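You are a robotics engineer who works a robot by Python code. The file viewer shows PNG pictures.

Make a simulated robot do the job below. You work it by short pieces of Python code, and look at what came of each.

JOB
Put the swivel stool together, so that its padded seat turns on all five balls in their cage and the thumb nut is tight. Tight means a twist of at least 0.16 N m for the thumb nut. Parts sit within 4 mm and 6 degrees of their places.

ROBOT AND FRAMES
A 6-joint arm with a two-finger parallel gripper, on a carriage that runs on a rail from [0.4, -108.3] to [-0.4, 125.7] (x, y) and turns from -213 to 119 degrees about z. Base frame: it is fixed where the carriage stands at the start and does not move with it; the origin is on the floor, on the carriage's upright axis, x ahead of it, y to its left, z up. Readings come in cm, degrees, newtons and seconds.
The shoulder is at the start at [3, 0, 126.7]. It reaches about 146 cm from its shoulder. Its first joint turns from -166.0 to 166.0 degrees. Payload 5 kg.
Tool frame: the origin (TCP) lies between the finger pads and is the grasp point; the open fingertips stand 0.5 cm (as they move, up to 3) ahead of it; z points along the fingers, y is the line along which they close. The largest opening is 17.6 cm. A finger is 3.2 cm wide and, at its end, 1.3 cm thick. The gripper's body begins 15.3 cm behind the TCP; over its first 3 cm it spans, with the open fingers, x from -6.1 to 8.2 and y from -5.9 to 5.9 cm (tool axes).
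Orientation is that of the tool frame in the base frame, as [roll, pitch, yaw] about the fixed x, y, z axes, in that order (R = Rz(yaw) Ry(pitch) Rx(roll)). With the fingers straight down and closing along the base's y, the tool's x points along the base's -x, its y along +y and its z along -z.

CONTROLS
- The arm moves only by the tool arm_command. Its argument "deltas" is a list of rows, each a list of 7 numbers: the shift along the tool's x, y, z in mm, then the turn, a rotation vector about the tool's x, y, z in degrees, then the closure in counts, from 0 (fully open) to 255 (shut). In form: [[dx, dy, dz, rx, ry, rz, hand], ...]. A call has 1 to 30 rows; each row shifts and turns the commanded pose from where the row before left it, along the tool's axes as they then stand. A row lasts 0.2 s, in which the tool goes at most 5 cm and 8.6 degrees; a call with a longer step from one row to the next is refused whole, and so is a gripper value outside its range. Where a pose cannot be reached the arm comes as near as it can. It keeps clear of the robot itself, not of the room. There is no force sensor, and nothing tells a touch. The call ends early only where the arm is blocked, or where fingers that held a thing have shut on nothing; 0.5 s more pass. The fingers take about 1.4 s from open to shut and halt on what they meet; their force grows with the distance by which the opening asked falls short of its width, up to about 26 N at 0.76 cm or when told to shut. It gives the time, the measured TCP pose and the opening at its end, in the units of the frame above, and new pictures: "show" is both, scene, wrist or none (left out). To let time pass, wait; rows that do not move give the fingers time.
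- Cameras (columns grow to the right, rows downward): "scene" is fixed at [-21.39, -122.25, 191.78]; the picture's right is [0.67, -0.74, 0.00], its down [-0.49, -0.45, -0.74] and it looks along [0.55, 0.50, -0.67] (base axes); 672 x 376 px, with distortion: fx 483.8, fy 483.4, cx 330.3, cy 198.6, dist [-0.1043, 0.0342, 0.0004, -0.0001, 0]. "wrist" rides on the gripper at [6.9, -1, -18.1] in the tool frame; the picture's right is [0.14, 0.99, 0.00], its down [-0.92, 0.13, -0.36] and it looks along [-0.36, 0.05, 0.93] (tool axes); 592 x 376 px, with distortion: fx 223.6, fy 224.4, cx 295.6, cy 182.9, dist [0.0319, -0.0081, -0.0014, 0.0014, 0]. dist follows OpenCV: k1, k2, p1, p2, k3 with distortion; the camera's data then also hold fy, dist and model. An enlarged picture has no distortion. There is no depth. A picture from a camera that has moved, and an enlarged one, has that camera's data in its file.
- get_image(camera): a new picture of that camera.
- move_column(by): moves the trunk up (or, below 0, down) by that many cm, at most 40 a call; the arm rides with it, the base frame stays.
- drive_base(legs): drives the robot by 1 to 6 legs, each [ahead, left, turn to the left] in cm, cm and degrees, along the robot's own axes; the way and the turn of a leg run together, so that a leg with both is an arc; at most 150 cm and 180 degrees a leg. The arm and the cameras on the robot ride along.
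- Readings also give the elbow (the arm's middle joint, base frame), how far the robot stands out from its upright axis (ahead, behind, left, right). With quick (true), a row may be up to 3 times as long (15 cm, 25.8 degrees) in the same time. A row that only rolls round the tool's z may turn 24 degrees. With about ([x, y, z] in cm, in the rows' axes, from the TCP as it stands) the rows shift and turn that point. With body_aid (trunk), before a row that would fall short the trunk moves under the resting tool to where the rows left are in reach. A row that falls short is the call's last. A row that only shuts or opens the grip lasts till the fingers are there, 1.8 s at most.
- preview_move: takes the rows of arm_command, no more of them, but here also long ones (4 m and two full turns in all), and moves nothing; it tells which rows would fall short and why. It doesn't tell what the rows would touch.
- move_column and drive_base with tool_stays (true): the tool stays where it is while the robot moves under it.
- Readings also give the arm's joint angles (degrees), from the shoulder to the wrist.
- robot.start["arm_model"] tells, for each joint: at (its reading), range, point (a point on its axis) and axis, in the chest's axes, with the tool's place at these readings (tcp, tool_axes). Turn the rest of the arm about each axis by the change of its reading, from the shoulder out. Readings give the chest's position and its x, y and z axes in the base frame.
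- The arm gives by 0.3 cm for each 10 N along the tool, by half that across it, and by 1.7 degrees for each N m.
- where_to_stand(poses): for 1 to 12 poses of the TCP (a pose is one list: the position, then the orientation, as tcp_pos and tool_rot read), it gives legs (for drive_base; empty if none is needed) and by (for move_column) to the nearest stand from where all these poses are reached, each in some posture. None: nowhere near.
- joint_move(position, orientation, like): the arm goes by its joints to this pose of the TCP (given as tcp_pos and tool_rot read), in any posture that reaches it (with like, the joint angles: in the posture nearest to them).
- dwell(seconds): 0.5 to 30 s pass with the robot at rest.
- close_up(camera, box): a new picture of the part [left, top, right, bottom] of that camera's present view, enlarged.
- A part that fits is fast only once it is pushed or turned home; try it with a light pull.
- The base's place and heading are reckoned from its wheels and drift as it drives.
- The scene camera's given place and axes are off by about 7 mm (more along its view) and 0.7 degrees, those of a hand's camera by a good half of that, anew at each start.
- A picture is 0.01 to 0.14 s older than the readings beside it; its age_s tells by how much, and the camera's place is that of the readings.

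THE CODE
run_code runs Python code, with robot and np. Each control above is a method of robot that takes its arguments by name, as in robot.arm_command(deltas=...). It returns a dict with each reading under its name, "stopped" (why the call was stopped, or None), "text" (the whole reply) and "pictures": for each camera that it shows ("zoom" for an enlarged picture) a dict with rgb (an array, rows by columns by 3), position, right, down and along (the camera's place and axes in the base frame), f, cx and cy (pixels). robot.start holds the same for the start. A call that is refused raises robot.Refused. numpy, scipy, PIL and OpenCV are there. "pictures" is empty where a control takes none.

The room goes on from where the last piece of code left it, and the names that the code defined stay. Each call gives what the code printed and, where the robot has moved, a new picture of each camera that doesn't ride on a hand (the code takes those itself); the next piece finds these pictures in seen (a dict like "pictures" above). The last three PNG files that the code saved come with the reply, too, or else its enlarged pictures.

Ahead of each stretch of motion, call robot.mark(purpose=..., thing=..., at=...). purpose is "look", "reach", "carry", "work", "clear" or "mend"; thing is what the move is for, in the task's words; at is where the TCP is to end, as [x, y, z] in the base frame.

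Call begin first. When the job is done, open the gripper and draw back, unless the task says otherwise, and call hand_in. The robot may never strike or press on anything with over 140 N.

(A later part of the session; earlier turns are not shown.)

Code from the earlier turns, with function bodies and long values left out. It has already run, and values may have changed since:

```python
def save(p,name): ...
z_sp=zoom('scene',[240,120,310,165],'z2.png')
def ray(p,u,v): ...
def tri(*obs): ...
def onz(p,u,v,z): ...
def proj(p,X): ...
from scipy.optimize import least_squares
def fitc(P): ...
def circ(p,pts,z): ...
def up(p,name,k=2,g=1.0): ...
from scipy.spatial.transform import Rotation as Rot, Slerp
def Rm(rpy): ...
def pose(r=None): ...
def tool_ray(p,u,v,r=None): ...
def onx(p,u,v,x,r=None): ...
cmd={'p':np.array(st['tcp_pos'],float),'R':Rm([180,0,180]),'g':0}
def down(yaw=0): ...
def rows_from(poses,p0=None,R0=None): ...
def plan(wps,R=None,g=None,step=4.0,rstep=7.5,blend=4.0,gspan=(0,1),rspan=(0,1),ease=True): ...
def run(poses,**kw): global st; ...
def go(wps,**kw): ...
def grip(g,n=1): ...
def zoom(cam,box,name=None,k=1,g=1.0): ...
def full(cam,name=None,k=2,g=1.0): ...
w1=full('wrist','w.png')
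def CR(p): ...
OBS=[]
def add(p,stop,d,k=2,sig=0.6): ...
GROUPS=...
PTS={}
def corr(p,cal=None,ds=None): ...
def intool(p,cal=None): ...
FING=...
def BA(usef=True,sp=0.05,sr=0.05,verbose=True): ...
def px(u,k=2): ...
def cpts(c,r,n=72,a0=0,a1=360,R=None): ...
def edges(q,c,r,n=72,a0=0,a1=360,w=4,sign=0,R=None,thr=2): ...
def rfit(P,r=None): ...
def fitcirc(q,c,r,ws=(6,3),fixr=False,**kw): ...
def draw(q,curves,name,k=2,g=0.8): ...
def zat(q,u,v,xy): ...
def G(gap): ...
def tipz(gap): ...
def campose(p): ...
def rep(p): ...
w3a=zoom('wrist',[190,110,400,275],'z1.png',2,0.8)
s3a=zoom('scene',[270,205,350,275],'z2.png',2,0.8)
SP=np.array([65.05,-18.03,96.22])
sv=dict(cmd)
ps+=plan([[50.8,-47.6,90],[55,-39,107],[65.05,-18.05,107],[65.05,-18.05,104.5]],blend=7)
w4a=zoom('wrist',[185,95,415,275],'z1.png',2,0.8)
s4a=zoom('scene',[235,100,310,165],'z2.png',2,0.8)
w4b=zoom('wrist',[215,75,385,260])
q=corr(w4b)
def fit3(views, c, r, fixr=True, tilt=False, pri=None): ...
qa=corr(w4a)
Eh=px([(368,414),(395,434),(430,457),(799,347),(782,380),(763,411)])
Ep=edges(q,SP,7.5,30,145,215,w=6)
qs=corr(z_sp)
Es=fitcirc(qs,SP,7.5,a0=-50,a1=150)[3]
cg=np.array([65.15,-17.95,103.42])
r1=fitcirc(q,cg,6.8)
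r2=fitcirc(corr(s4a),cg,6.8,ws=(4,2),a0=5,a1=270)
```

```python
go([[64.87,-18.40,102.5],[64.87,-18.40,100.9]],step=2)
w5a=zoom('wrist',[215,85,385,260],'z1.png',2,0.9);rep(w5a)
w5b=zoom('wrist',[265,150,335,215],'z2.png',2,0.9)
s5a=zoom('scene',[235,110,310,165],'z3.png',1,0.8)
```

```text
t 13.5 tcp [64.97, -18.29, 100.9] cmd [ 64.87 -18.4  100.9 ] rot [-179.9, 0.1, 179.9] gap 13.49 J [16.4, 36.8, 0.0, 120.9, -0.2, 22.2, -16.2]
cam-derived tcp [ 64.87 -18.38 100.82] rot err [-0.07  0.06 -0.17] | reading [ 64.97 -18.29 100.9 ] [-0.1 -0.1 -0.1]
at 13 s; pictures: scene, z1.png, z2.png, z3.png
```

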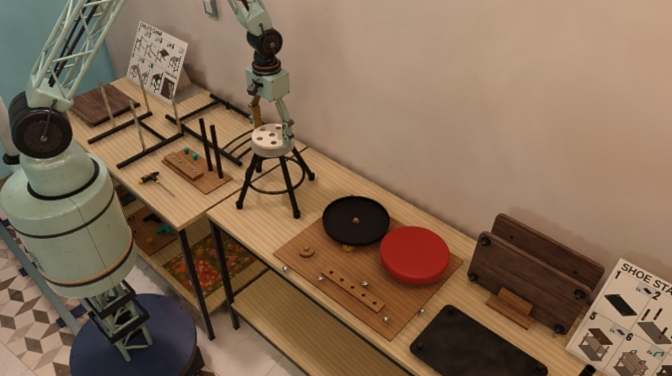

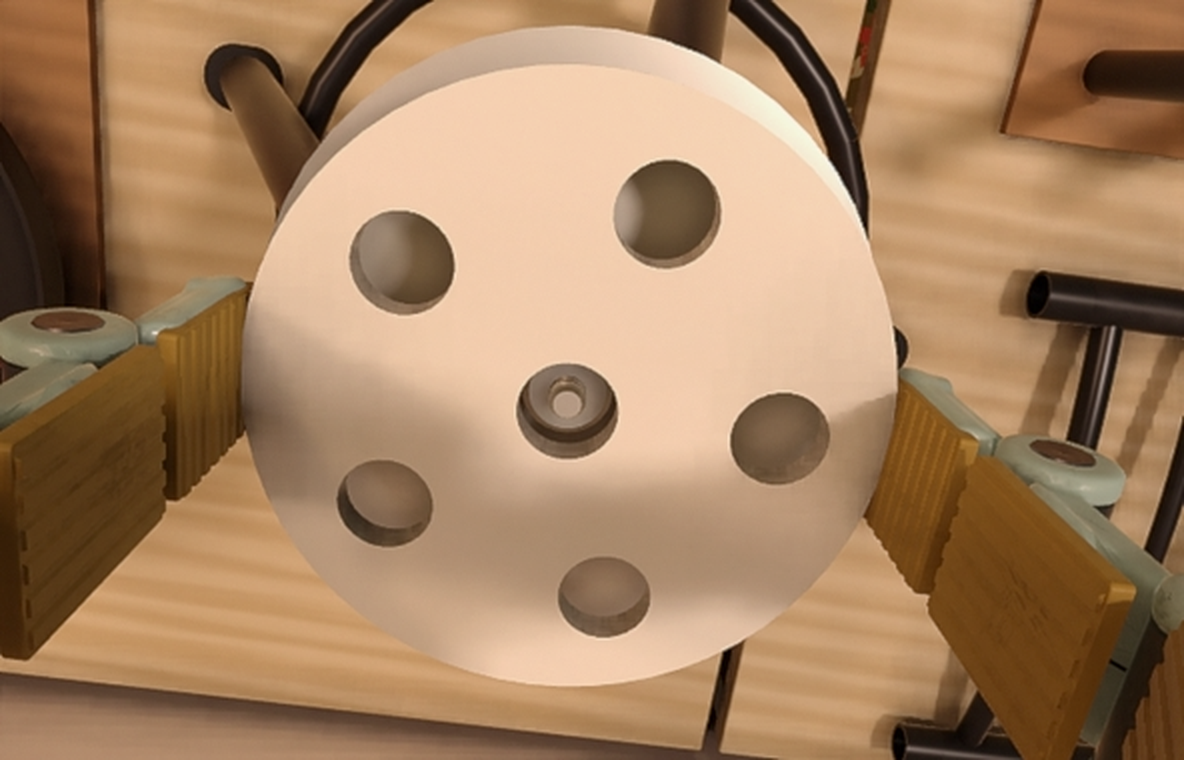

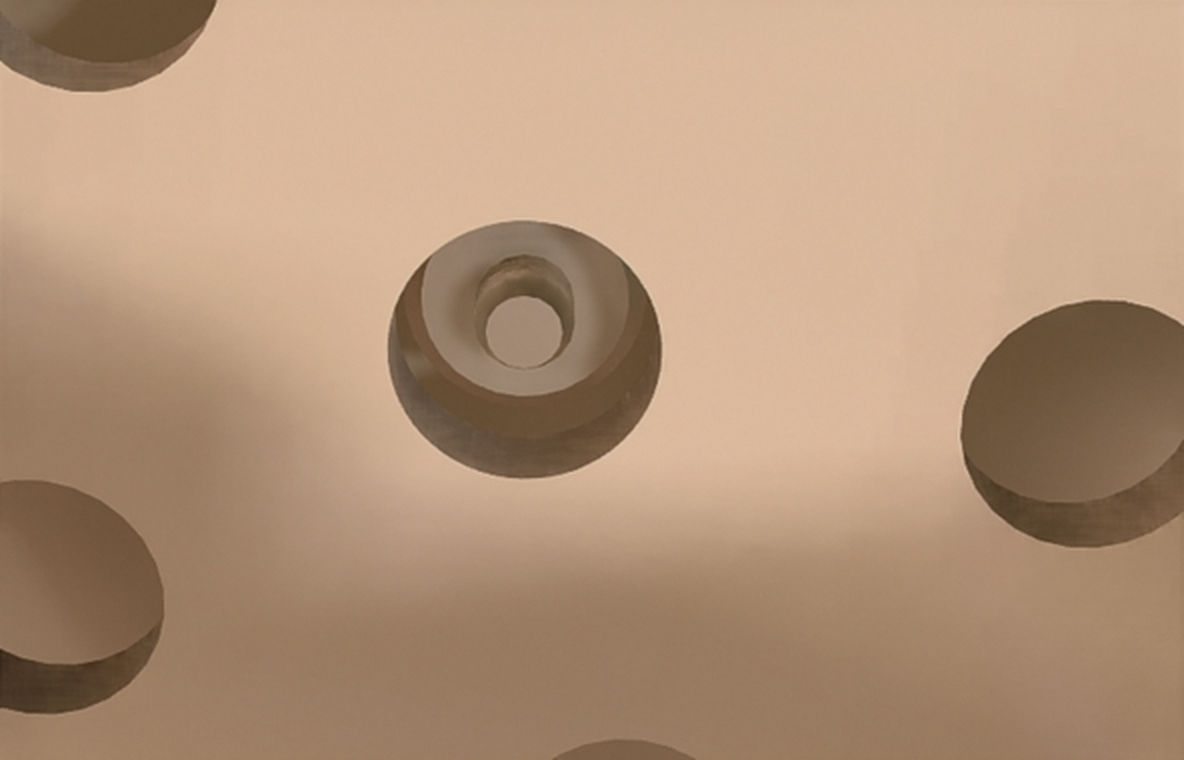

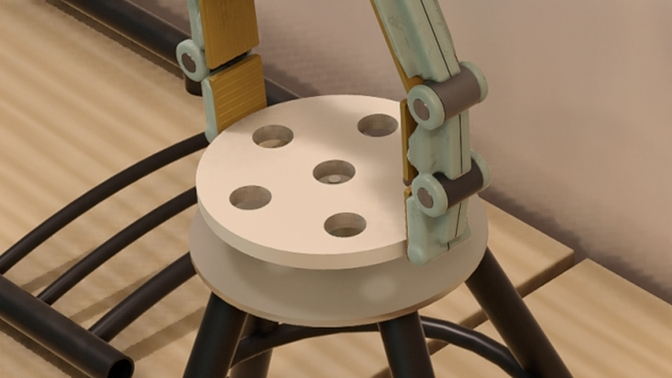

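```python
q=corr(w5b);qa=corr(w5a)
r1=fitcirc(qa,[64.9,-18.35,99.87],6.8);x,_=fit3([(qa,r1[3])],r1[0],6.8);print('cage',x)
print('hole',fitcirc(q,x[:3],1.05)[:3])
print('hole tri',tri((q,*px((525,352))),(corr(s5a),334,172.3)))
print('stud tri',tri((q,*px((524.5,332))),(corr(z_sp),313,135.5)))
for z in (99.1,99.3): print(onz(q,*px((524.5,332)),z), circ(q,px([(422,300),(525,395),(629,305),(445,360),(600,368)]),z-.8))
Ep=edges(qa,[64.9,-18.33,96.2],7.5,40,128,232,w=6)
print('plate',fit3([(qa,Ep)],SP,7.5))
```

```text
cage [ 64.89 -18.36  99.86   6.8    0.    -0.  ]
hole (array([ 64.89, -18.37,  99.86]), 1.066, 0.0)
hole tri (array([ 64.83, -18.35,  99.95]), [0.03, 0.03])
stud tri (array([ 64.82, -18.36,  99.51]), [0.04, 0.04])
[ 65.   -18.36  99.1 ] (array([ 65.  , -18.35]), np.float64(0.866), 0.006)
[ 64.93 -18.36  99.3 ] (array([ 64.93, -18.36]), np.float64(0.858), 0.006)
plate (array([ 64.86, -18.38,  96.37,   7.5 ,   0.  ,  -0.  ]), 0.004)
at 13 s; pictures: none, as the robot has not moved
```

```python
go([[64.87,-18.40,98.38]],step=1.0)
w6a=zoom('wrist',[215,85,385,260]);qa=corr(w6a);rep(w6a)
r1=fitcirc(qa,[64.9,-18.35,97.35],6.8);x,_=fit3([(qa,r1[3])],r1[0],6.8);print('cage',x)
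s6a=zoom('scene',[235,110,310,165],'z1.png',1,0.8)
if abs(x[2]-97.35)<0.3:
    robot.mark(purpose='clear',thing='ball cage',at=[64.87,-18.4,98.38])
    grip(G(15.2))
    w6b=zoom('wrist',[215,85,385,260],'z2.png',1,0.9);s6b=zoom('scene',[235,110,310,165],'z3.png',1,0.8)
```

```text
t 14.9 tcp [64.82, -18.12, 98.52] cmd [ 64.87 -18.4   98.38] rot [180.0, 0.2, 179.9] gap 13.49 J [16.5, 38.8, 0.0, 121.4, 0.1, 19.6, -16.5]
cam-derived tcp [ 64.75 -18.33  98.72] rot err [ 0.02 -0.24 -0.07] | reading [ 64.82 -18.12  98.52] [-0.  -0.2 -0.1]
cage [ 64.77 -18.31  97.79   6.8    0.    -0.  ]
at 15 s; pictures: scene, z1.png
```

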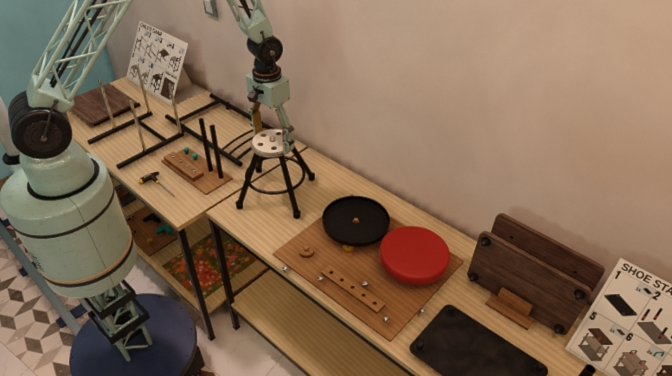

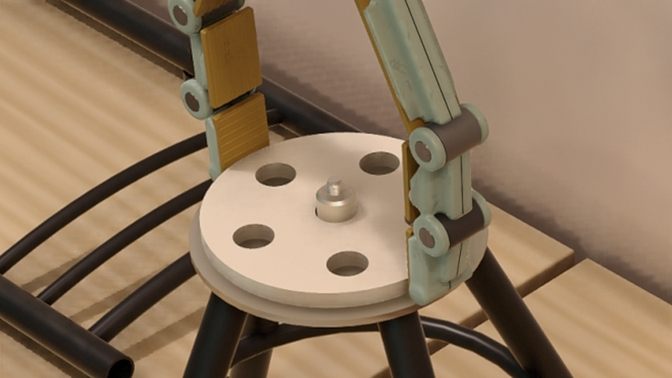

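```python
robot.mark(purpose='clear',thing='ball cage',at=[64.87,-18.4,98.6])
run([(np.array([64.87,-18.4,98.6]),cmd['R'],G(15.4))]*2)
w6b=zoom('wrist',[200,85,400,260],'z2.png',2,0.9);s6b=zoom('scene',[235,110,310,165],'z3.png',2,0.8);rep(w6b)
qa=corr(w6b);r1=fitcirc(qa,[64.8,-18.35,97.35],6.8);x,_=fit3([(qa,r1[3])],r1[0],6.8);print('cage',x)
r2=fitcirc(qa,[64.8,-18.35,96.35],7.5,ws=(4,2));print('plate',fit3([(qa,r2[3])],r2[0],7.5))
```

```text
t 15.7 tcp [64.88, -18.25, 98.71] cmd [ 64.87 -18.4   98.6 ] rot [180.0, 0.2, 179.9] gap 15.42 J [16.5, 38.7, 0.0, 121.3, 0.0, 19.8, -16.5]
cam-derived tcp [ 64.86 -18.19  98.63] rot err [-0.05 -0.18 -0.07] | reading [ 64.88 -18.25  98.71] [-0.  -0.2 -0.1]
cage [ 64.9  -18.19  97.29   6.8   -0.     0.  ]
plate (array([ 64.89, -18.23,  96.36,   7.5 ,  -0.  ,   0.  ]), 0.01)
at 16 s; pictures: scene, z2.png, z3.png
```

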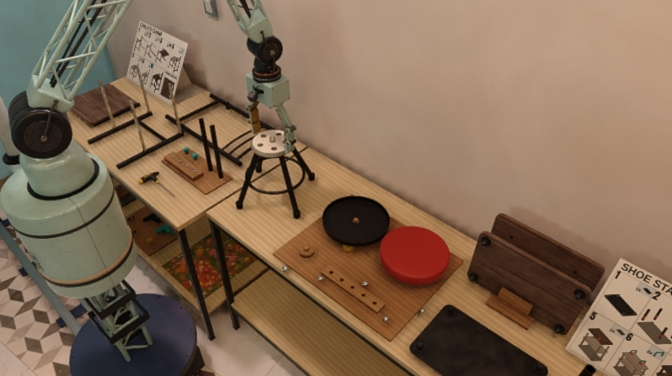

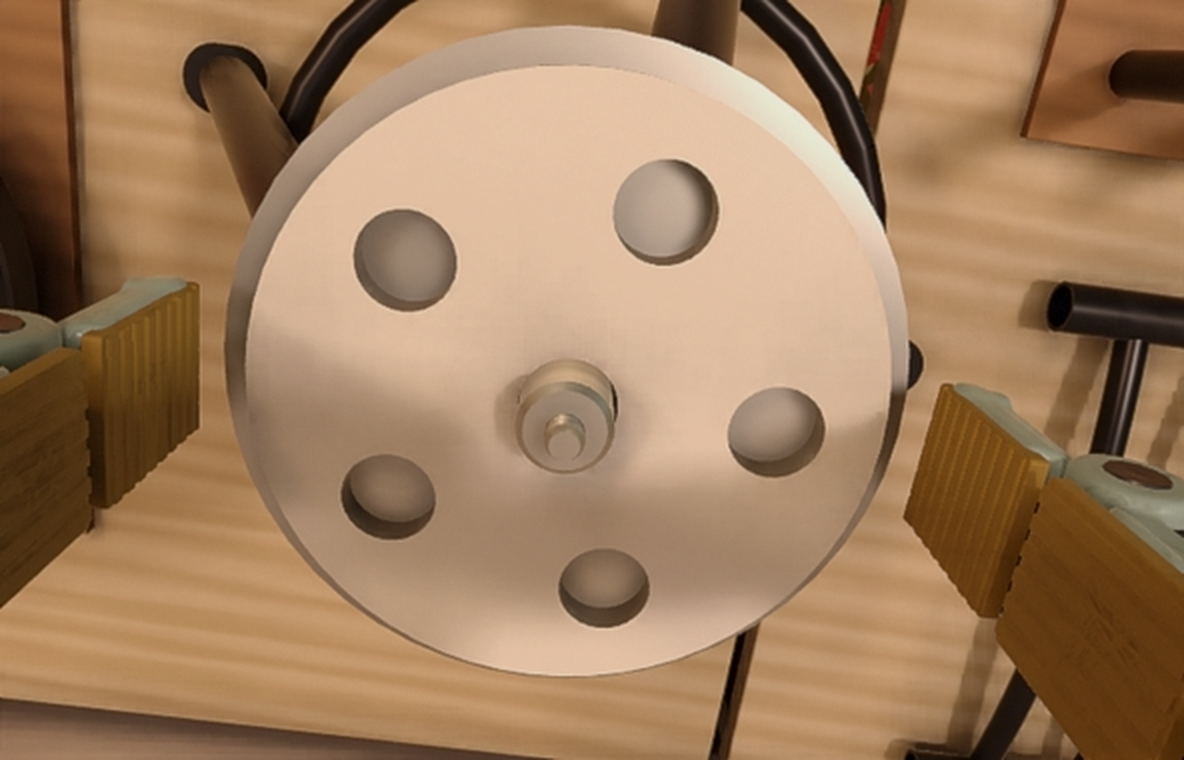

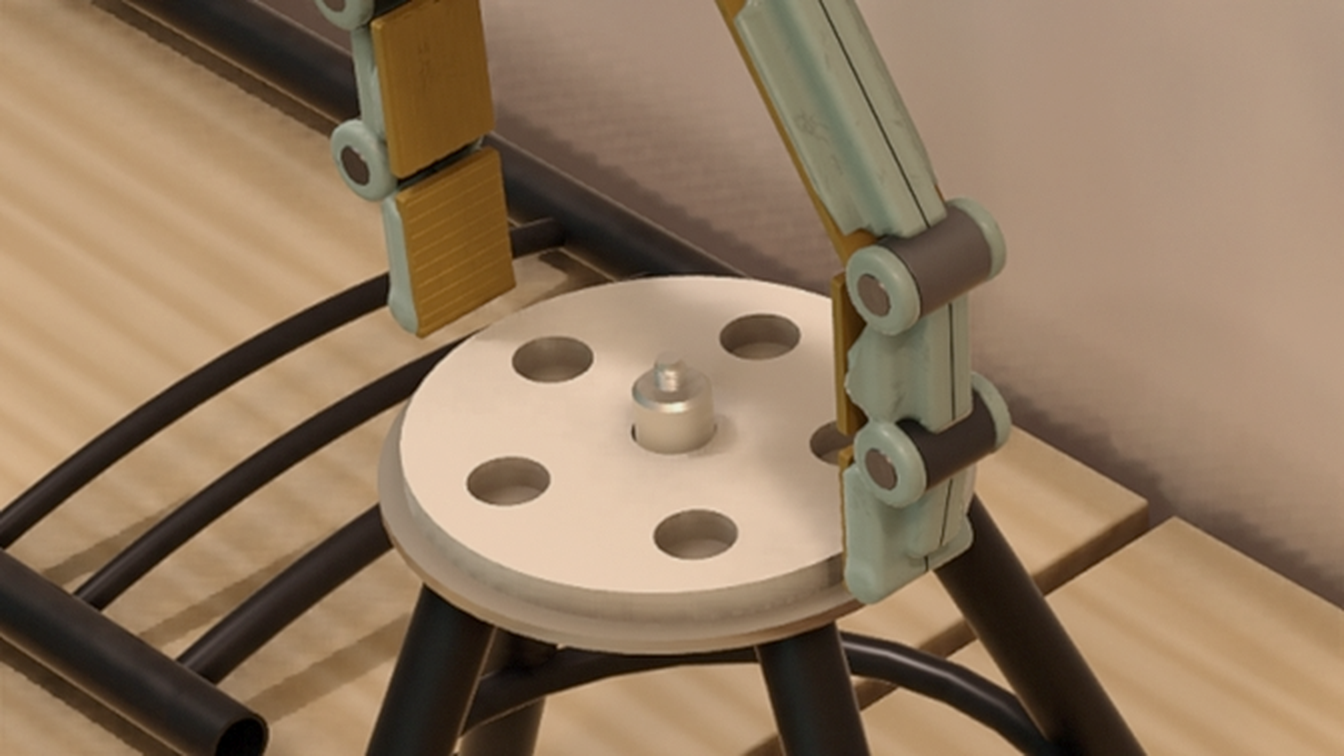

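```python
SP=np.array([64.88,-18.29,96.36])
HOLES=[]
for u,v in [(604,587),(776,432),(388,497),(666,212),(405,259)]:
    c_=onz(qa,*px((u,v)),97.28);h=fitcirc(qa,c_,1.07,ws=(3,2));HOLES.append(h[0]+[-0.01,-0.06,0]);print(h[:3])
def tipcorner(p,u,v,y):
    o,d=ray(intool(p),*px((u,v)));return o+d*(y-o[1])/d[1]
print(tipcorner(w6b,199,283,-7.71),tipcorner(w6b,199,424,-7.71),tipcorner(w6b,943,384,7.71),tipcorner(w6b,903,517,7.71))
print('black panel',onz(corr(w1),83,180,75),onz(corr(w1),66,85,75), 'table edge',onz(corr(w1),305,94,73.75))
robot.mark(purpose='reach',thing='first ball',at=[41.1,-47.6,77.3])
go([[64.87,-18.4,106],[50,-37,106],[41.1,-47.6,101]],g=G(4.0),gspan=(0.15,0.9),blend=6)
r=robot.move_column(by=-18);st=r;print(r['text']);cmd['p']=cmd['p']+[0,0,-18]
w7=full('wrist','w.png',1);w7a=zoom('wrist',[235,120,365,215],'z1.png',2,0.8);rep(w7a)
```

```text
(array([ 69.18, -16.78,  97.28]), 1.037, 0.0)
(array([ 64.88, -13.68,  97.28]), 1.038, 0.0)
(array([ 67.56, -21.81,  97.28]), 1.037, 0.001)
(array([ 60.61, -16.82,  97.28]), 1.04, 0.001)
(array([ 62.27, -21.84,  97.28]), 1.037, 0.001)
[ 1.59 -7.71  1.25] [-1.49 -7.71  1.27] [1.58 7.71 1.25] [-1.57  7.71  1.32]
black panel [ 64.54 -92.65  75.  ] [ 45.55 -91.97  75.  ] table edge [ 40.58 -47.69  73.75]
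t 19.0 tcp [41.12, -47.59, 100.93] cmd [ 41.1 -47.6 101. ] rot [179.8, -0.1, -179.8] gap 3.95 J [51.4, 35.4, 0.0, 125.3, 0.2, 19.5, -51.8]
clock: 21.8
tcp_pos: [41.19, -47.73, 82.98]
tool_rot: [179.9, -0.1, -179.8]
finger_gap: 3.95
joint angles: [51.3, 35.3, 0.0, 125.2, -0.1, 19.6, -51.4]
elbow: [28.79, -32.51, 158.9]
trunk travel left (down, up): [-5.4, 29.6]
robot x, y, heading: [0.2, -0.09, 0.0]
stands out: [48.1, 24.7, 148.8, 131.3]
chest position: [0.01, -0.04, 108.76]
chest axes: [[1.0, 0.0, -0.0001], [0.0, 1.0, 0.0001], [0.0001, -0.0001, 1.0]]
cam-derived tcp [ 41.13 -47.67  82.93] rot err [0.12 0.15 0.14] | reading [ 41.19 -47.73  82.98] [0.1 0.1 0.2]
at 22 s; pictures: scene, w.png, z1.png
```

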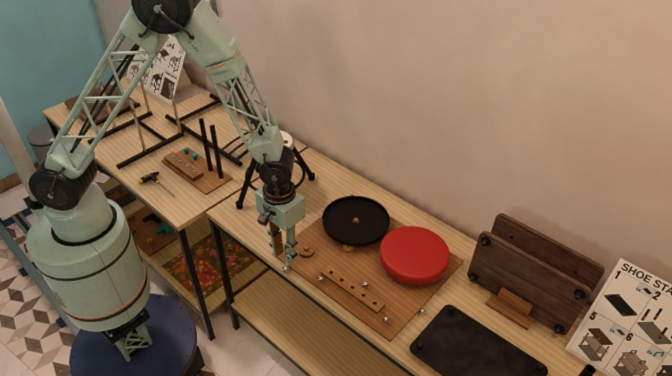

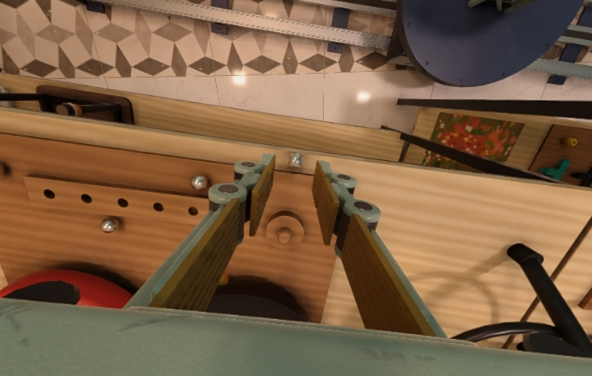

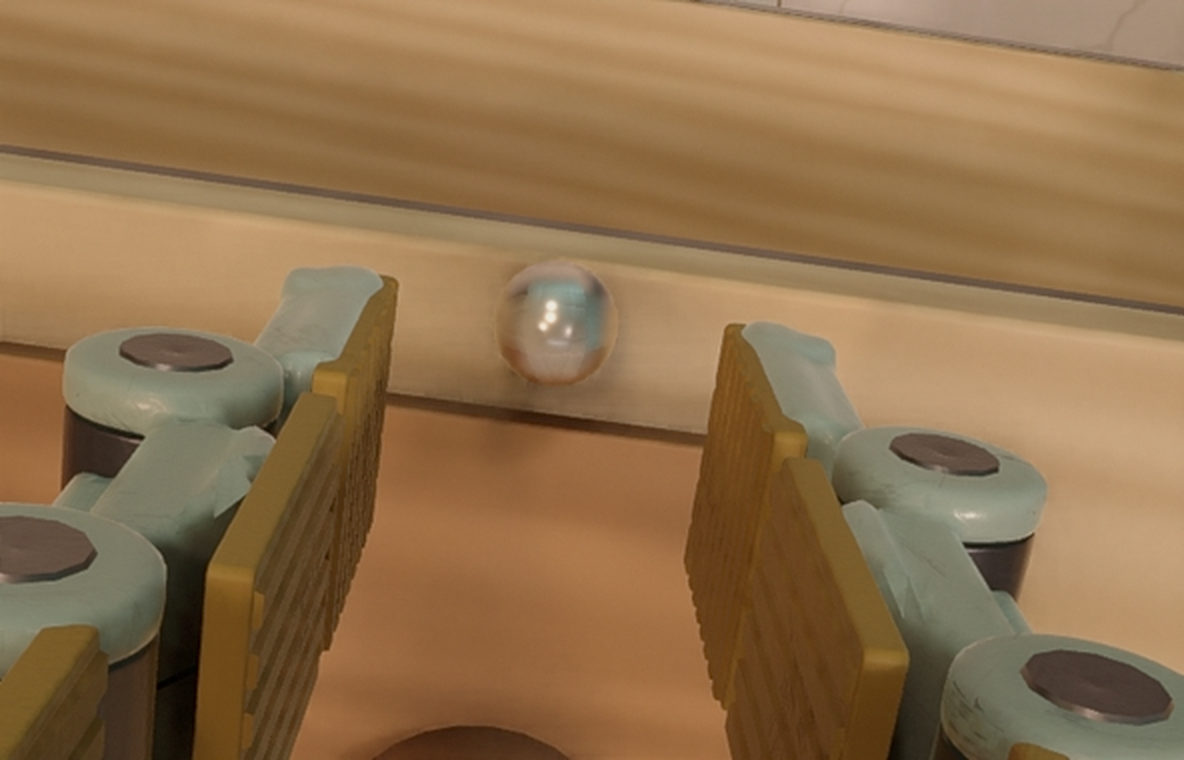

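```python
for P,y in (((398,280),-1.975),((725,326),1.975),((684,560),1.975),((374,520),-1.975)): print(tipcorner(w7a,*P,y))
add(w7a,7,{'b1':(556.5,322.5)},sig=1.0)
FING+= [(w7a,398,279,-1,1,3.95,'c'),(w7a,725,325,1,1,3.95,'c'),(w7a,684,561,1,-1,3.95,'c')]
# automatic hole centres
def autoadd(p,stop,name,c,r,sig=0.6):
    q=corr(p);h=fitcirc(q,c,r,ws=(4,2),n=36);u=proj(q,h[0])[0];OBS.append((p,stop,name,u[0],u[1],sig));return h[:3]
w7b=zoom('wrist',[15,160,225,240])
for n in ('h1','h2','h3','h4','h5'): print(n,autoadd(w7b,7,n,PTS[n],0.65))
for i,H in enumerate(HOLES):
    autoadd(w6b,6,'k%d'%i,H,1.04)
add(s6b,'s',{'k0':(760,336),'k1':(552.5,359.5),'k3':(508.5,480.5),'k4':(696,534),'stud':(668.5,358.5)})
add(w6b,6,{'stud':(565,443)});add(w5b,5,{'stud':(524.5,332)},sig=1)
GROUPS.append(['k0','k1','k2','k3','k4'])
BA(True,sp=0.06,sr=0.05)
```

```text
[ 1.69 -1.98  2.38]
[1.53 1.98 2.93]
[-1.55  1.98  2.87]
[-1.55 -1.98  2.87]
h1 (array([ 49.46, -59.59,  75.62]), 0.635, 0.001)
h2 (array([ 49.47, -63.87,  75.61]), 0.633, 0.001)
h3 (array([ 49.48, -68.15,  75.62]), 0.635, 0.001)
h4 (array([ 49.49, -72.43,  75.61]), 0.633, 0.003)
h5 (array([ 49.49, -76.7 ,  75.61]), 0.634, 0.003)
rms [0.43, 0.48, 0.57, 0.34, 0.73, 0.27, 0.2, 0.52, 0.36, 0.33, 0.35, 0.24, 0.24, 0.21, 0.21] fing [-0.07  0.07 -0.54 -0.67 -0.23 -0.23  0.11  0.38  0.06  0.82 -0.07 -0.3
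 -0.24 -0.17 -0.03  0.18  0.58  0.25  0.38 -0.48 -0.11  0.24]
{'wrist': array([ 0.25, -0.17,  0.03,  0.26, -0.06, -0.16]), 'scene': array([-0.09,  0.47, -0.41, -0.09, -0.25, -1.85])} [0.1  0.07 0.06 0.03 0.05 0.1  0.11 0.14 0.08 0.38 0.31 0.25]
{0: array([ 0.02, -0.01,  0.01, -0.  ,  0.03,  0.03]), 1: array([-0.  ,  0.04, -0.04, -0.04, -0.01, -0.02]), 2: array([-0.01, -0.  , -0.  ,  0.01, -0.03, -0.04]), 5: array([ 0.02,  0.  ,  0.01, -0.02,  0.08, -0.  ]), 6: array([-0.01,  0.  ,  0.  , -0.01, -0.05, -0.  ]), 7: array([-0.02, -0.03,  0.03,  0.07, -0.01,  0.03])}
fp [1.58 0.01 0.43 1.14 2.89]
FL [ 82.91 -39.52  74.57] [0.14 0.08 0.14]
NL [ 43.02 -39.71  74.57] [0.06 0.06 0.14]
NR [ 43.21 -87.52  74.57] [0.08 0.08 0.14]
b1 [ 41.33 -47.55  74.75] [0.06 0.05 0.15]
b2 [ 45.45 -58.84  75.57] [0.07 0.05 0.14]
b3 [ 53.18 -70.31  75.57] [0.08 0.06 0.14]
b4 [ 47.32 -82.7   75.57] [0.09 0.08 0.14]
b5 [ 57.35 -88.61  74.75] [0.11 0.09 0.15]
c0 [ 50.8  -47.62  76.95] [0.06 0.04 0.13]
cA [ 46.52 -46.24  76.95] [0.06 0.04 0.13]
cB [ 48.18 -51.26  76.95] [0.06 0.04 0.13]
cC [ 53.46 -51.24  76.95] [0.07 0.04 0.13]
cD [ 55.08 -46.21  76.95] [0.07 0.05 0.13]
cE [ 50.79 -43.12  76.95] [0.06 0.05 0.13]
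h1 [ 49.55 -59.62  75.63] [0.06 0.04 0.13]
h2 [ 49.57 -63.92  75.62] [0.07 0.05 0.13]
h3 [ 49.58 -68.22  75.63] [0.07 0.05 0.13]
h4 [ 49.6  -72.51  75.63] [0.07 0.06 0.13]
h5 [ 49.61 -76.81  75.62] [0.07 0.06 0.13]
k0 [ 69.14 -16.83  97.33] [0.07 0.06 0.13]
k1 [ 64.84 -13.74  97.33] [0.07 0.07 0.13]
k3 [ 60.58 -16.87  97.33] [0.06 0.06 0.13]
k4 [ 62.24 -21.89  97.33] [0.06 0.05 0.13]
nut [ 60.9 -56.7  76. ] [0.1  0.06 0.15]
peg [ 70.83 -51.53  77.93] [0.12 0.06 0.17]
sA [ 47.54 -57.15  75.62] [0.06 0.04 0.13]
sB [ 51.53 -57.12  75.62] [0.06 0.04 0.13]
sC [ 51.62 -79.29  75.62] [0.08 0.07 0.13]
sD [ 47.66 -79.27  75.62] [0.08 0.07 0.13]
stud [ 64.83 -18.28  99.5 ] [0.06 0.05 0.13]
at 22 s; pictures: 066_zoom.png
```

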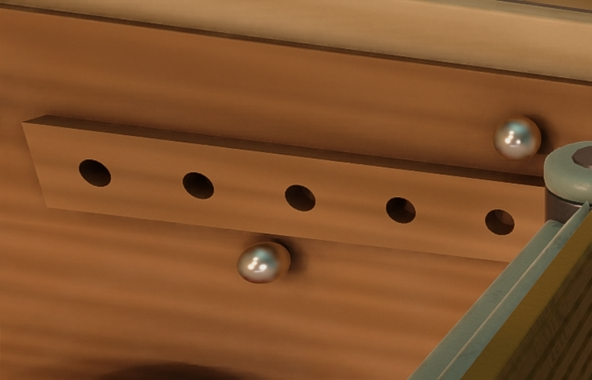

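```python
go([[41.1,-47.5,77.12]],step=2.0,g=G(3.3),gspan=(0,0.5))
w8=zoom('wrist',[245,135,355,215],'z1.png',1,0.8);rep(w8)
```

```text
t 23.2 tcp [41.17, -47.49, 76.98] cmd [ 41.1  -47.5   77.12] rot [-179.7, 0.0, -179.7] gap 3.33 J [51.2, 40.6, 0.0, 126.2, -0.1, 13.0, -51.3]
cam-derived tcp [ 41.2  -47.57  77.06] rot err [-0.17 -0.2   0.21] | reading [ 41.17 -47.49  76.98] [-0.3 -0.   0.3]
at 23 s; pictures: scene, z1.png
```

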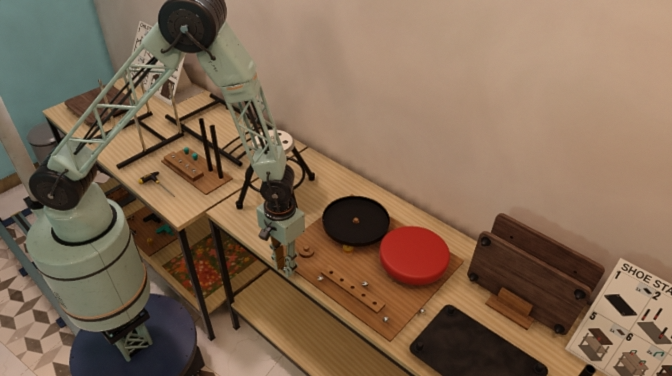

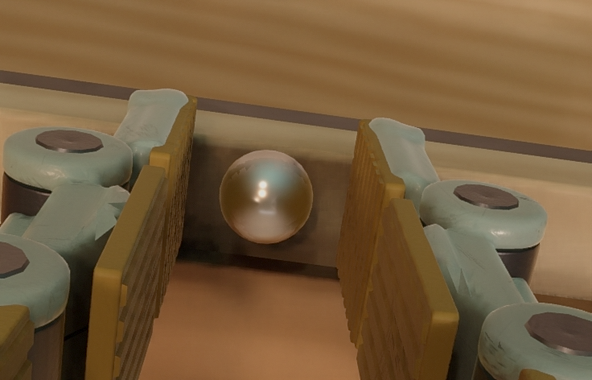

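```python
def closeball():
    return run([(cmd['p'],cmd['R'],G(x)) for x in (2.4,1.3)])
def ball_in_tool(p,guess=(0,0,2.3),rad=0.99):
    q=intool(p);c=np.array(guess,float)
    for w in (12,5,3):
        d=c-q['position'];L=np.linalg.norm(d);d/=L
        R=Rot.align_vectors([d],[[0,0,1]])[0].as_matrix()
        E=edges(q,c,rad,72,w=w,R=R);D=np.array([ray(q,u,v)[1] for u,v in E])
        S=least_squares(lambda x:np.r_[np.linalg.norm(np.cross(D,x-q['position']),axis=1)-rad,(x[2]-guess[2])*0.05],c,loss='cauchy',f_scale=0.02);c=S.x
    return c,round(float(np.median(abs(S.fun))),3)
r=closeball()
w9=zoom('wrist',[245,135,355,215],'z1.png',1,0.8);bt=ball_in_tool(w9,(-0.15,0,2.3));print(bt)
K={'k0':PTS['k0'],'k1':PTS['k1'],'k2':np.array([67.52,-21.86,97.33]),'k3':PTS['k3'],'k4':PTS['k4']}
def carryball(h,bt,yaw=0):
    R=down(yaw);off=R@bt;T=np.r_[K[h][:2]-off[:2],100.5];p=cmd['p']
    robot.mark(purpose='carry',thing='ball into the cage',at=[float(x) for x in T])
    m=p[:2]+(T[:2]-p[:2])*max(0.1,1-22/np.linalg.norm(T[:2]-p[:2]))
    go([[p[0],p[1],p[2]+10],[m[0],m[1],106.5],[T[0],T[1],106.5],[T[0],T[1],103.6]],R=R,blend=7,rspan=(0.15,0.85))
    p=zoom('wrist',[230,110,370,235],'z2.png',2,0.9);rep(p);return p
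if 1.6<r['finger_gap']<2.2:
    wh=carryball('k1',bt[0])
```

```text
t 24.4 tcp [41.17, -47.5, 76.98] cmd [ 41.1  -47.5   77.12] rot [-179.7, 0.0, -179.7] gap 1.87 J [51.2, 40.6, 0.0, 126.2, -0.1, 13.0, -51.4]
(array([-0.4 ,  0.02,  3.04]), 0.004)
t 28.3 tcp [64.47, -13.94, 103.61] cmd [ 64.44 -13.76 103.6 ] rot [179.8, 0.1, -179.9] gap 1.87 J [12.8, 20.8, 0.0, 115.6, 0.2, 43.6, -13.0]
cam-derived tcp [ 64.39 -13.87 103.55] rot err [ 0.19 -0.1   0.  ] | reading [ 64.47 -13.94 103.61] [ 0.2 -0.1  0.1]
at 28 s; pictures: scene, z1.png, z2.png
```

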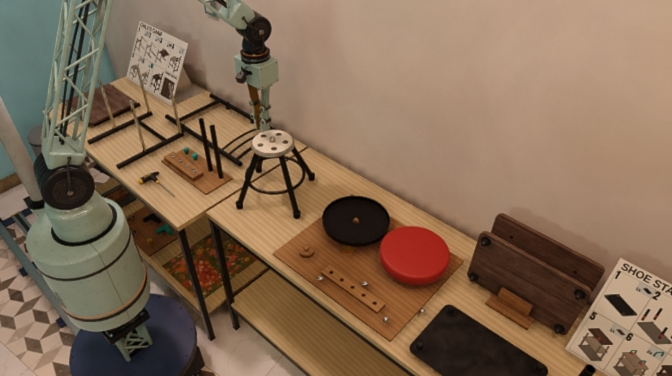

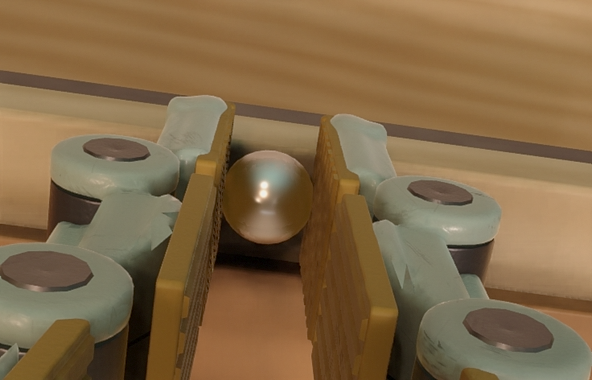

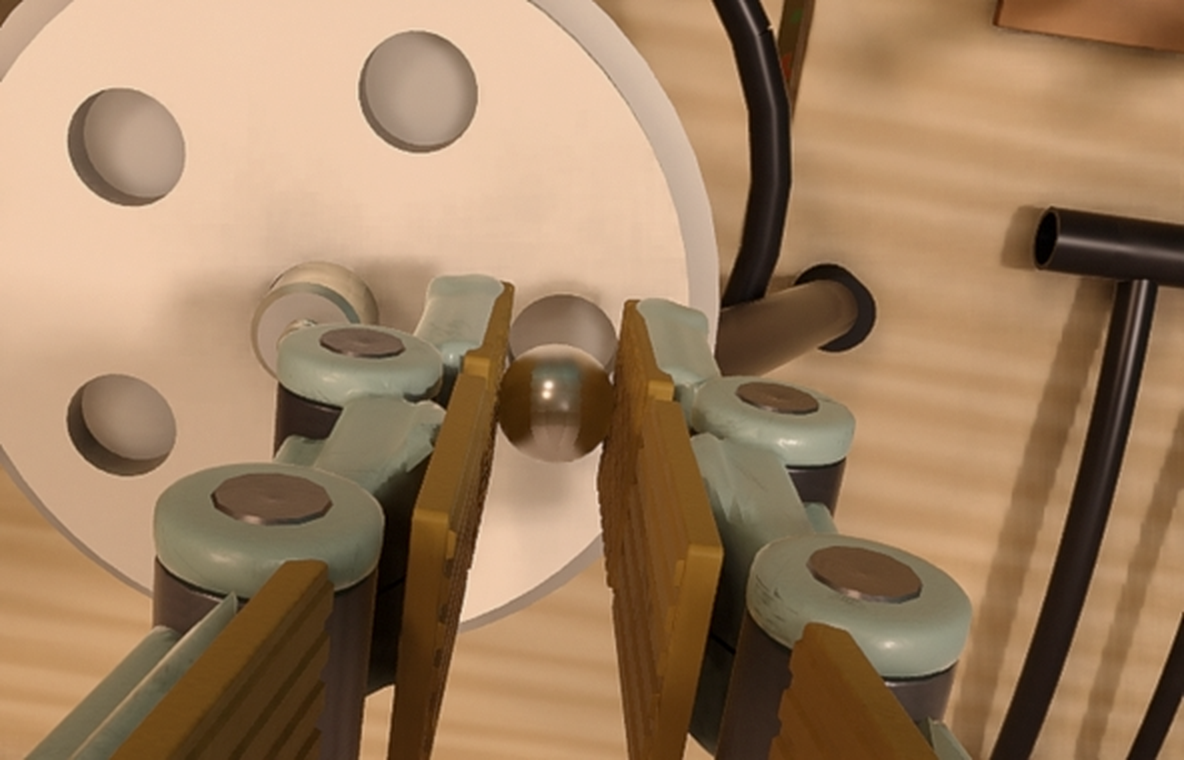

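```python
def placeball(h,wh,bt,refs):
    q=corr(wh);d=np.mean([fitcirc(q,K[k],1.04,ws=(6,2),n=36,fixr=True)[0]-K[k] for k in refs],0) if refs else np.zeros(3)
    t,R=campose(wh);ball=t+R@bt;e=(K[h]+d-ball)[:2];print('cage shift',d,'correction',e)
    assert np.linalg.norm(e)<0.8
    T=np.r_[cmd['p'][:2]+e,100.52]
    go([[T[0],T[1],102],T],step=1.6)
    robot.mark(purpose='clear',thing='ball',at=[float(x) for x in T])
    run([(cmd['p'],cmd['R'],G(x)) for x in (2.3,3.2)])
    return zoom('wrist',[200,100,400,245],'z1.png',1,0.9)
bt=ball_in_tool(w9,(-0.15,0,2.27),0.952);print(bt)
wp=placeball('k1',wh,bt[0],['k3','k4','k2'])
s_=zoom('scene',[235,110,310,165],'z3.png',1,0.8)
```

```text
(array([-0.11, -0.01,  2.22]), 0.003)
cage shift [-0.03  0.01  0.  ] correction [0.3  0.15]
t 29.5 tcp [64.79, -13.72, 100.31] cmd [ 64.74 -13.61 100.52] rot [179.8, 0.0, -179.9] gap 1.87 J [12.5, 23.0, 0.0, 116.9, 0.1, 40.1, -12.7]
t 30.4 tcp [64.79, -13.71, 100.33] cmd [ 64.74 -13.61 100.52] rot [179.9, 0.0, -179.9] gap 3.15 J [12.5, 23.0, 0.0, 116.9, 0.0, 40.2, -12.5]
at 30 s; pictures: scene, z1.png, z3.png
```

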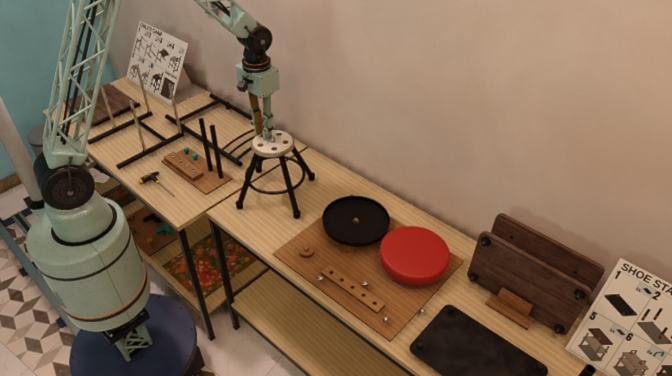

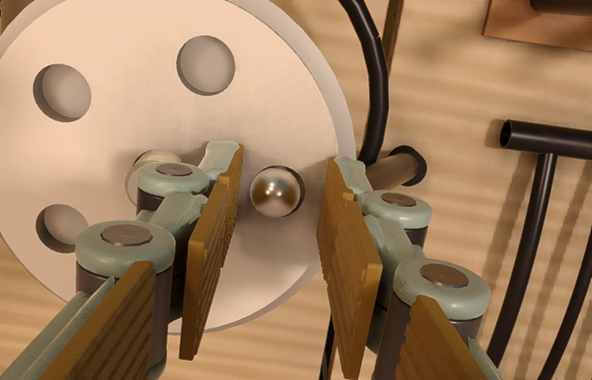

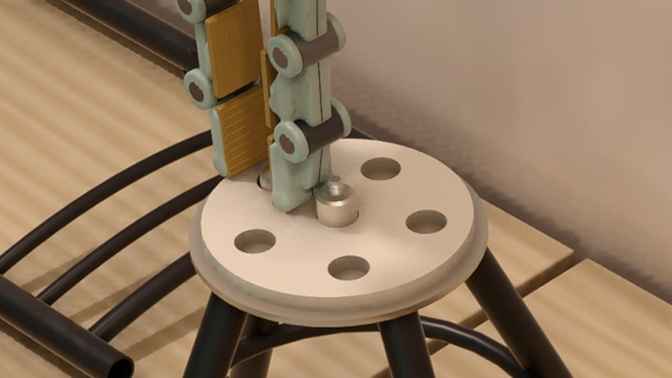

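```python
def ball_world(p,guess,rad=0.952):
    q=corr(p);c=np.array(guess,float)
    for w in (10,4,2):
        d=c-q['position'];d/=np.linalg.norm(d);R=Rot.align_vectors([d],[[0,0,1]])[0].as_matrix()
        E=edges(q,c,rad,72,w=w,R=R);D=np.array([ray(q,u,v)[1] for u,v in E])
        S=least_squares(lambda x:np.linalg.norm(np.cross(D,np.r_[x,guess[2]]-q['position']),axis=1)-rad,c[:2],loss='cauchy',f_scale=0.03);c=np.r_[S.x,guess[2]]
    draw(q,[cpts(c,rad,40,R=R)],'z2.png',k=1)
    return c
def reachball(n,label,off=(0,0),yaw=0,gap=3.3):
    B=PTS[n];T=np.r_[B[:2]+off,B[2]+2.42];p=cmd['p']
    robot.mark(purpose='reach',thing=label,at=[float(x) for x in T])
    m=p[:2]+(T[:2]-p[:2])*min(0.9,24/np.linalg.norm(T[:2]-p[:2]))
    go([[p[0],p[1],106.5],[m[0],m[1],106.5],T+[0,0,13],T+[0,0,4]],R=down(yaw),g=G(gap),blend=7,rspan=(0.12,0.85))
    w=zoom('wrist',[235,120,365,215]);rep(w);c=ball_world(w,B);t,R=campose(w);print('ball',c,'was',B)
    return np.r_[cmd['p'][:2]+0.8*(c[:2]+off-t[:2]),T[2]]
T=reachball('b2','second ball',(-0.1,0));print(T)
```

```text
t 34.6 tcp [45.33, -58.86, 81.53] cmd [ 45.35 -58.84  81.99] rot [179.9, -0.1, -180.0] gap 3.16 J [54.3, 41.6, 0.0, 110.3, 0.1, 28.3, -54.5]
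cam-derived tcp [ 45.3  -58.9   81.63] rot err [ 0.27  0.15 -0.04] | reading [ 45.33 -58.86  81.53] [ 0.1  0.1 -0. ]
ball [ 45.42 -58.85  75.57] was [ 45.45 -58.84  75.57]
[ 45.36 -58.8   77.99]
at 35 s; pictures: scene, z2.png
```

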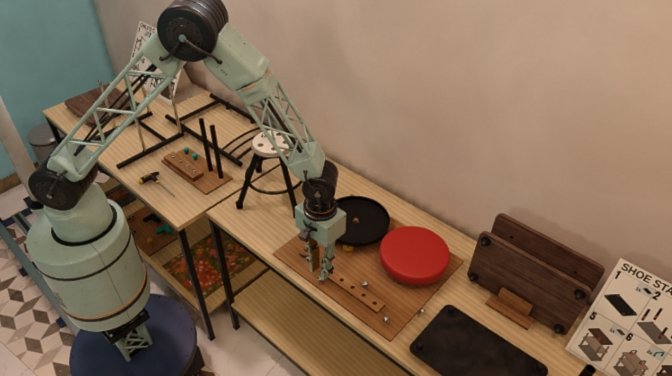

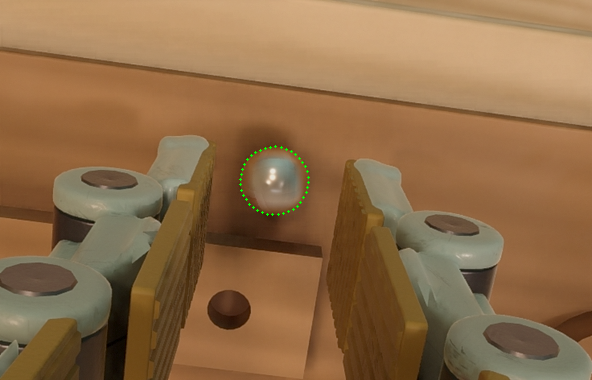

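```python
def sync(p=None):
    # re-anchor my bookkeeping of the commanded position on the measured one
    t=pose()[0] if p is None else (pose()[0]+campose(p)[0])/2
    cmd['p']=t.copy();return t
cmd['p'][2]=81.6
go([[T[0],T[1],77.92]],step=1.8)
r=closeball()
w9=zoom('wrist',[245,135,355,215],'z1.png',1,0.8);rep(w9);bt=ball_in_tool(w9,(-0.1,0,2.35),0.952);print(bt)
```

```text
t 35.9 tcp [45.37, -58.85, 78.15] cmd [ 45.36 -58.8   77.92] rot [180.0, 0.0, -179.9] gap 3.16 J [54.3, 44.2, 0.0, 110.7, 0.0, 25.1, -54.4]
t 37.0 tcp [45.36, -58.86, 78.13] cmd [ 45.36 -58.8   77.92] rot [180.0, 0.0, -179.9] gap 1.87 J [54.3, 44.2, 0.0, 110.8, 0.0, 25.1, -54.4]
cam-derived tcp [ 45.27 -58.92  78.12] rot err [ 0.01 -0.15 -0.09] | reading [ 45.36 -58.86  78.13] [-0.   0.   0.1]
(array([-0.17, -0.01,  2.58]), 0.004)
at 37 s; pictures: scene, z1.png
```

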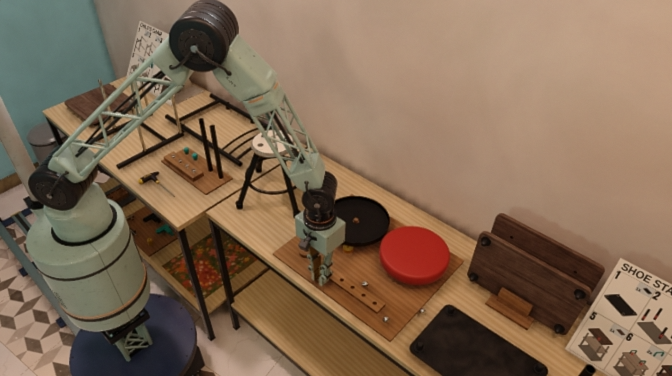

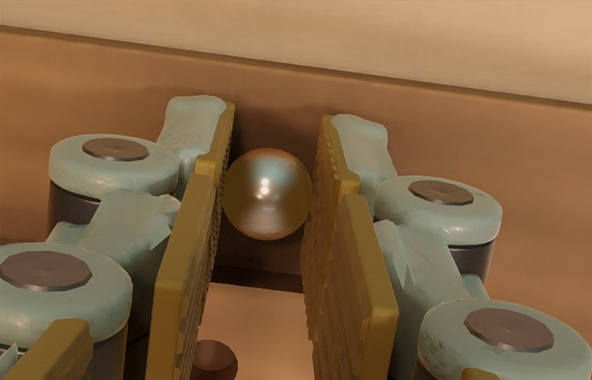

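```python
cmd['p'][2]=78.16
wh=carryball('k0',bt[0]);bt2=ball_in_tool(wh,bt[0],0.952);print(bt2)
if st['finger_gap']>1.7 and np.linalg.norm(bt2[0]-bt[0])<0.4:
    wp=placeball('k0',wh,bt[0],['k3','k4'])
    s_=zoom('scene',[235,110,310,165],'z3.png',1,0.8)
    up(wh,'z2.png',1)
```

```text
t 41.3 tcp [68.92, -16.88, 103.54] cmd [ 68.96 -16.82 103.6 ] rot [179.9, 0.1, -179.9] gap 1.87 J [14.3, 24.4, 0.0, 109.2, 0.1, 46.4, -14.4]
cam-derived tcp [ 69.04 -16.67 103.56] rot err [ 0.12 -0.11  0.  ] | reading [ 68.92 -16.88 103.54] [ 0.1 -0.1  0.1]
(array([-0.24, -0.  ,  2.78]), 0.008)
Traceback (most recent call last):
  File "code31", line 5, in <module>
    wp=placeball('k0',wh,bt[0],['k3','k4'])
  File "code28", line 3, in placeball
    q=corr(wh);d=np.mean([fitcirc(q,K[k],1.04,ws=(6,2),n=36,fixr=True)[0]-K[k] for k in refs],0) if refs else np.zeros(3)
                          ~~~~~~~^^^^^^^^^^^^^^^^^^^^^^^^^^^^^^^^^^^^^
  File "code15", line 27, in fitcirc
    E=edges(q,c,r,w=w,**kw);xy,r,e=rfit([onz(q,u,v,c[2]) for u,v in E],r if fixr else None);c=np.r_[xy,c[2]]
                                   ~~~~^^^^^^^^^^^^^^^^^^^^^^^^^^^^^^^^^^^^^^^^^^^^^^^^^^^^
  File "code15", line 21, in rfit
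    P=np.array(P)[:,:2];c,r0,_=fitc(P)
      ~~~~~~~~~~~^^^^^^
IndexError: too many indices for array: array is 1-dimensional, but 2 were indexed
at 41 s; pictures: scene, z2.png
```

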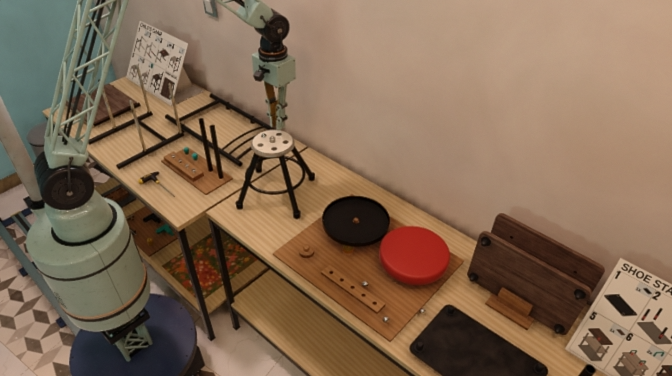

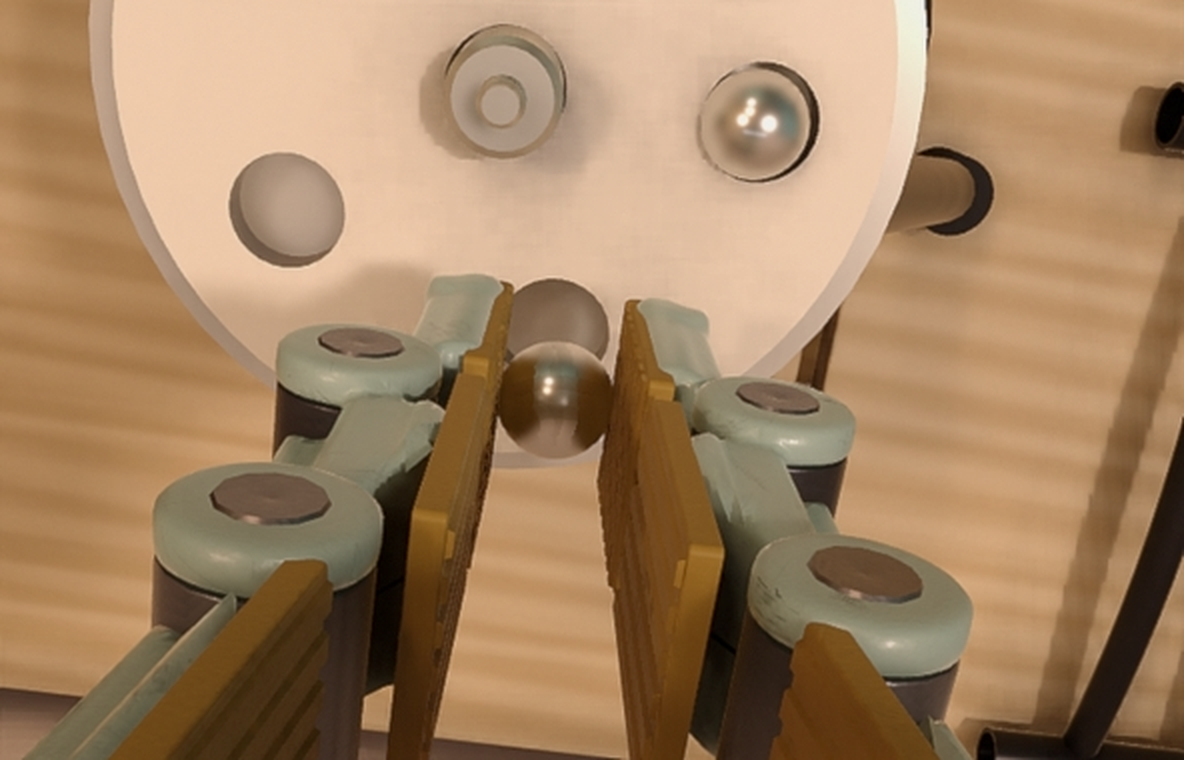

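```python
wp=placeball('k0',wh,bt[0],['k2'])
s_=zoom('scene',[235,110,310,165],'z3.png',1,0.8)
c_=ball_world(wp,np.r_[K['k0'][:2],97.36]);print('placed',c_)
if np.linalg.norm(c_[:2]-K['k0'][:2])<0.4:
    T=reachball('b3','third ball',(0.5,0));print(T)
```

```text
cage shift [0.07 0.06 0.  ] correction [-0.02 -0.09]
t 42.4 tcp [69.1, -17.04, 100.57] cmd [ 68.94 -16.91 100.52] rot [180.0, 0.0, -179.9] gap 1.87 J [14.5, 26.2, 0.0, 110.5, 0.0, 43.3, -14.6]
t 43.7 tcp [69.09, -17.04, 100.6] cmd [ 68.94 -16.91 100.52] rot [180.0, 0.0, -179.9] gap 3.17 J [14.5, 26.1, 0.0, 110.6, 0.0, 43.3, -14.5]
placed [ 69.3  -17.04  97.36]
t 48.2 tcp [53.74, -70.6, 82.06] cmd [ 53.68 -70.31  81.99] rot [179.9, 0.0, -179.9] gap 3.17 J [54.3, 49.5, 0.0, 88.7, 0.1, 41.9, -54.4]
cam-derived tcp [ 53.62 -70.56  82.1 ] rot err [0.12 0.03 0.08] | reading [ 53.74 -70.6   82.06] [0.1 0.  0.1]
ball [ 53.08 -70.27  75.57] was [ 53.18 -70.31  75.57]
[ 53.64 -70.08  77.99]
at 48 s; pictures: scene, z1.png, z3.png, z2.png
```

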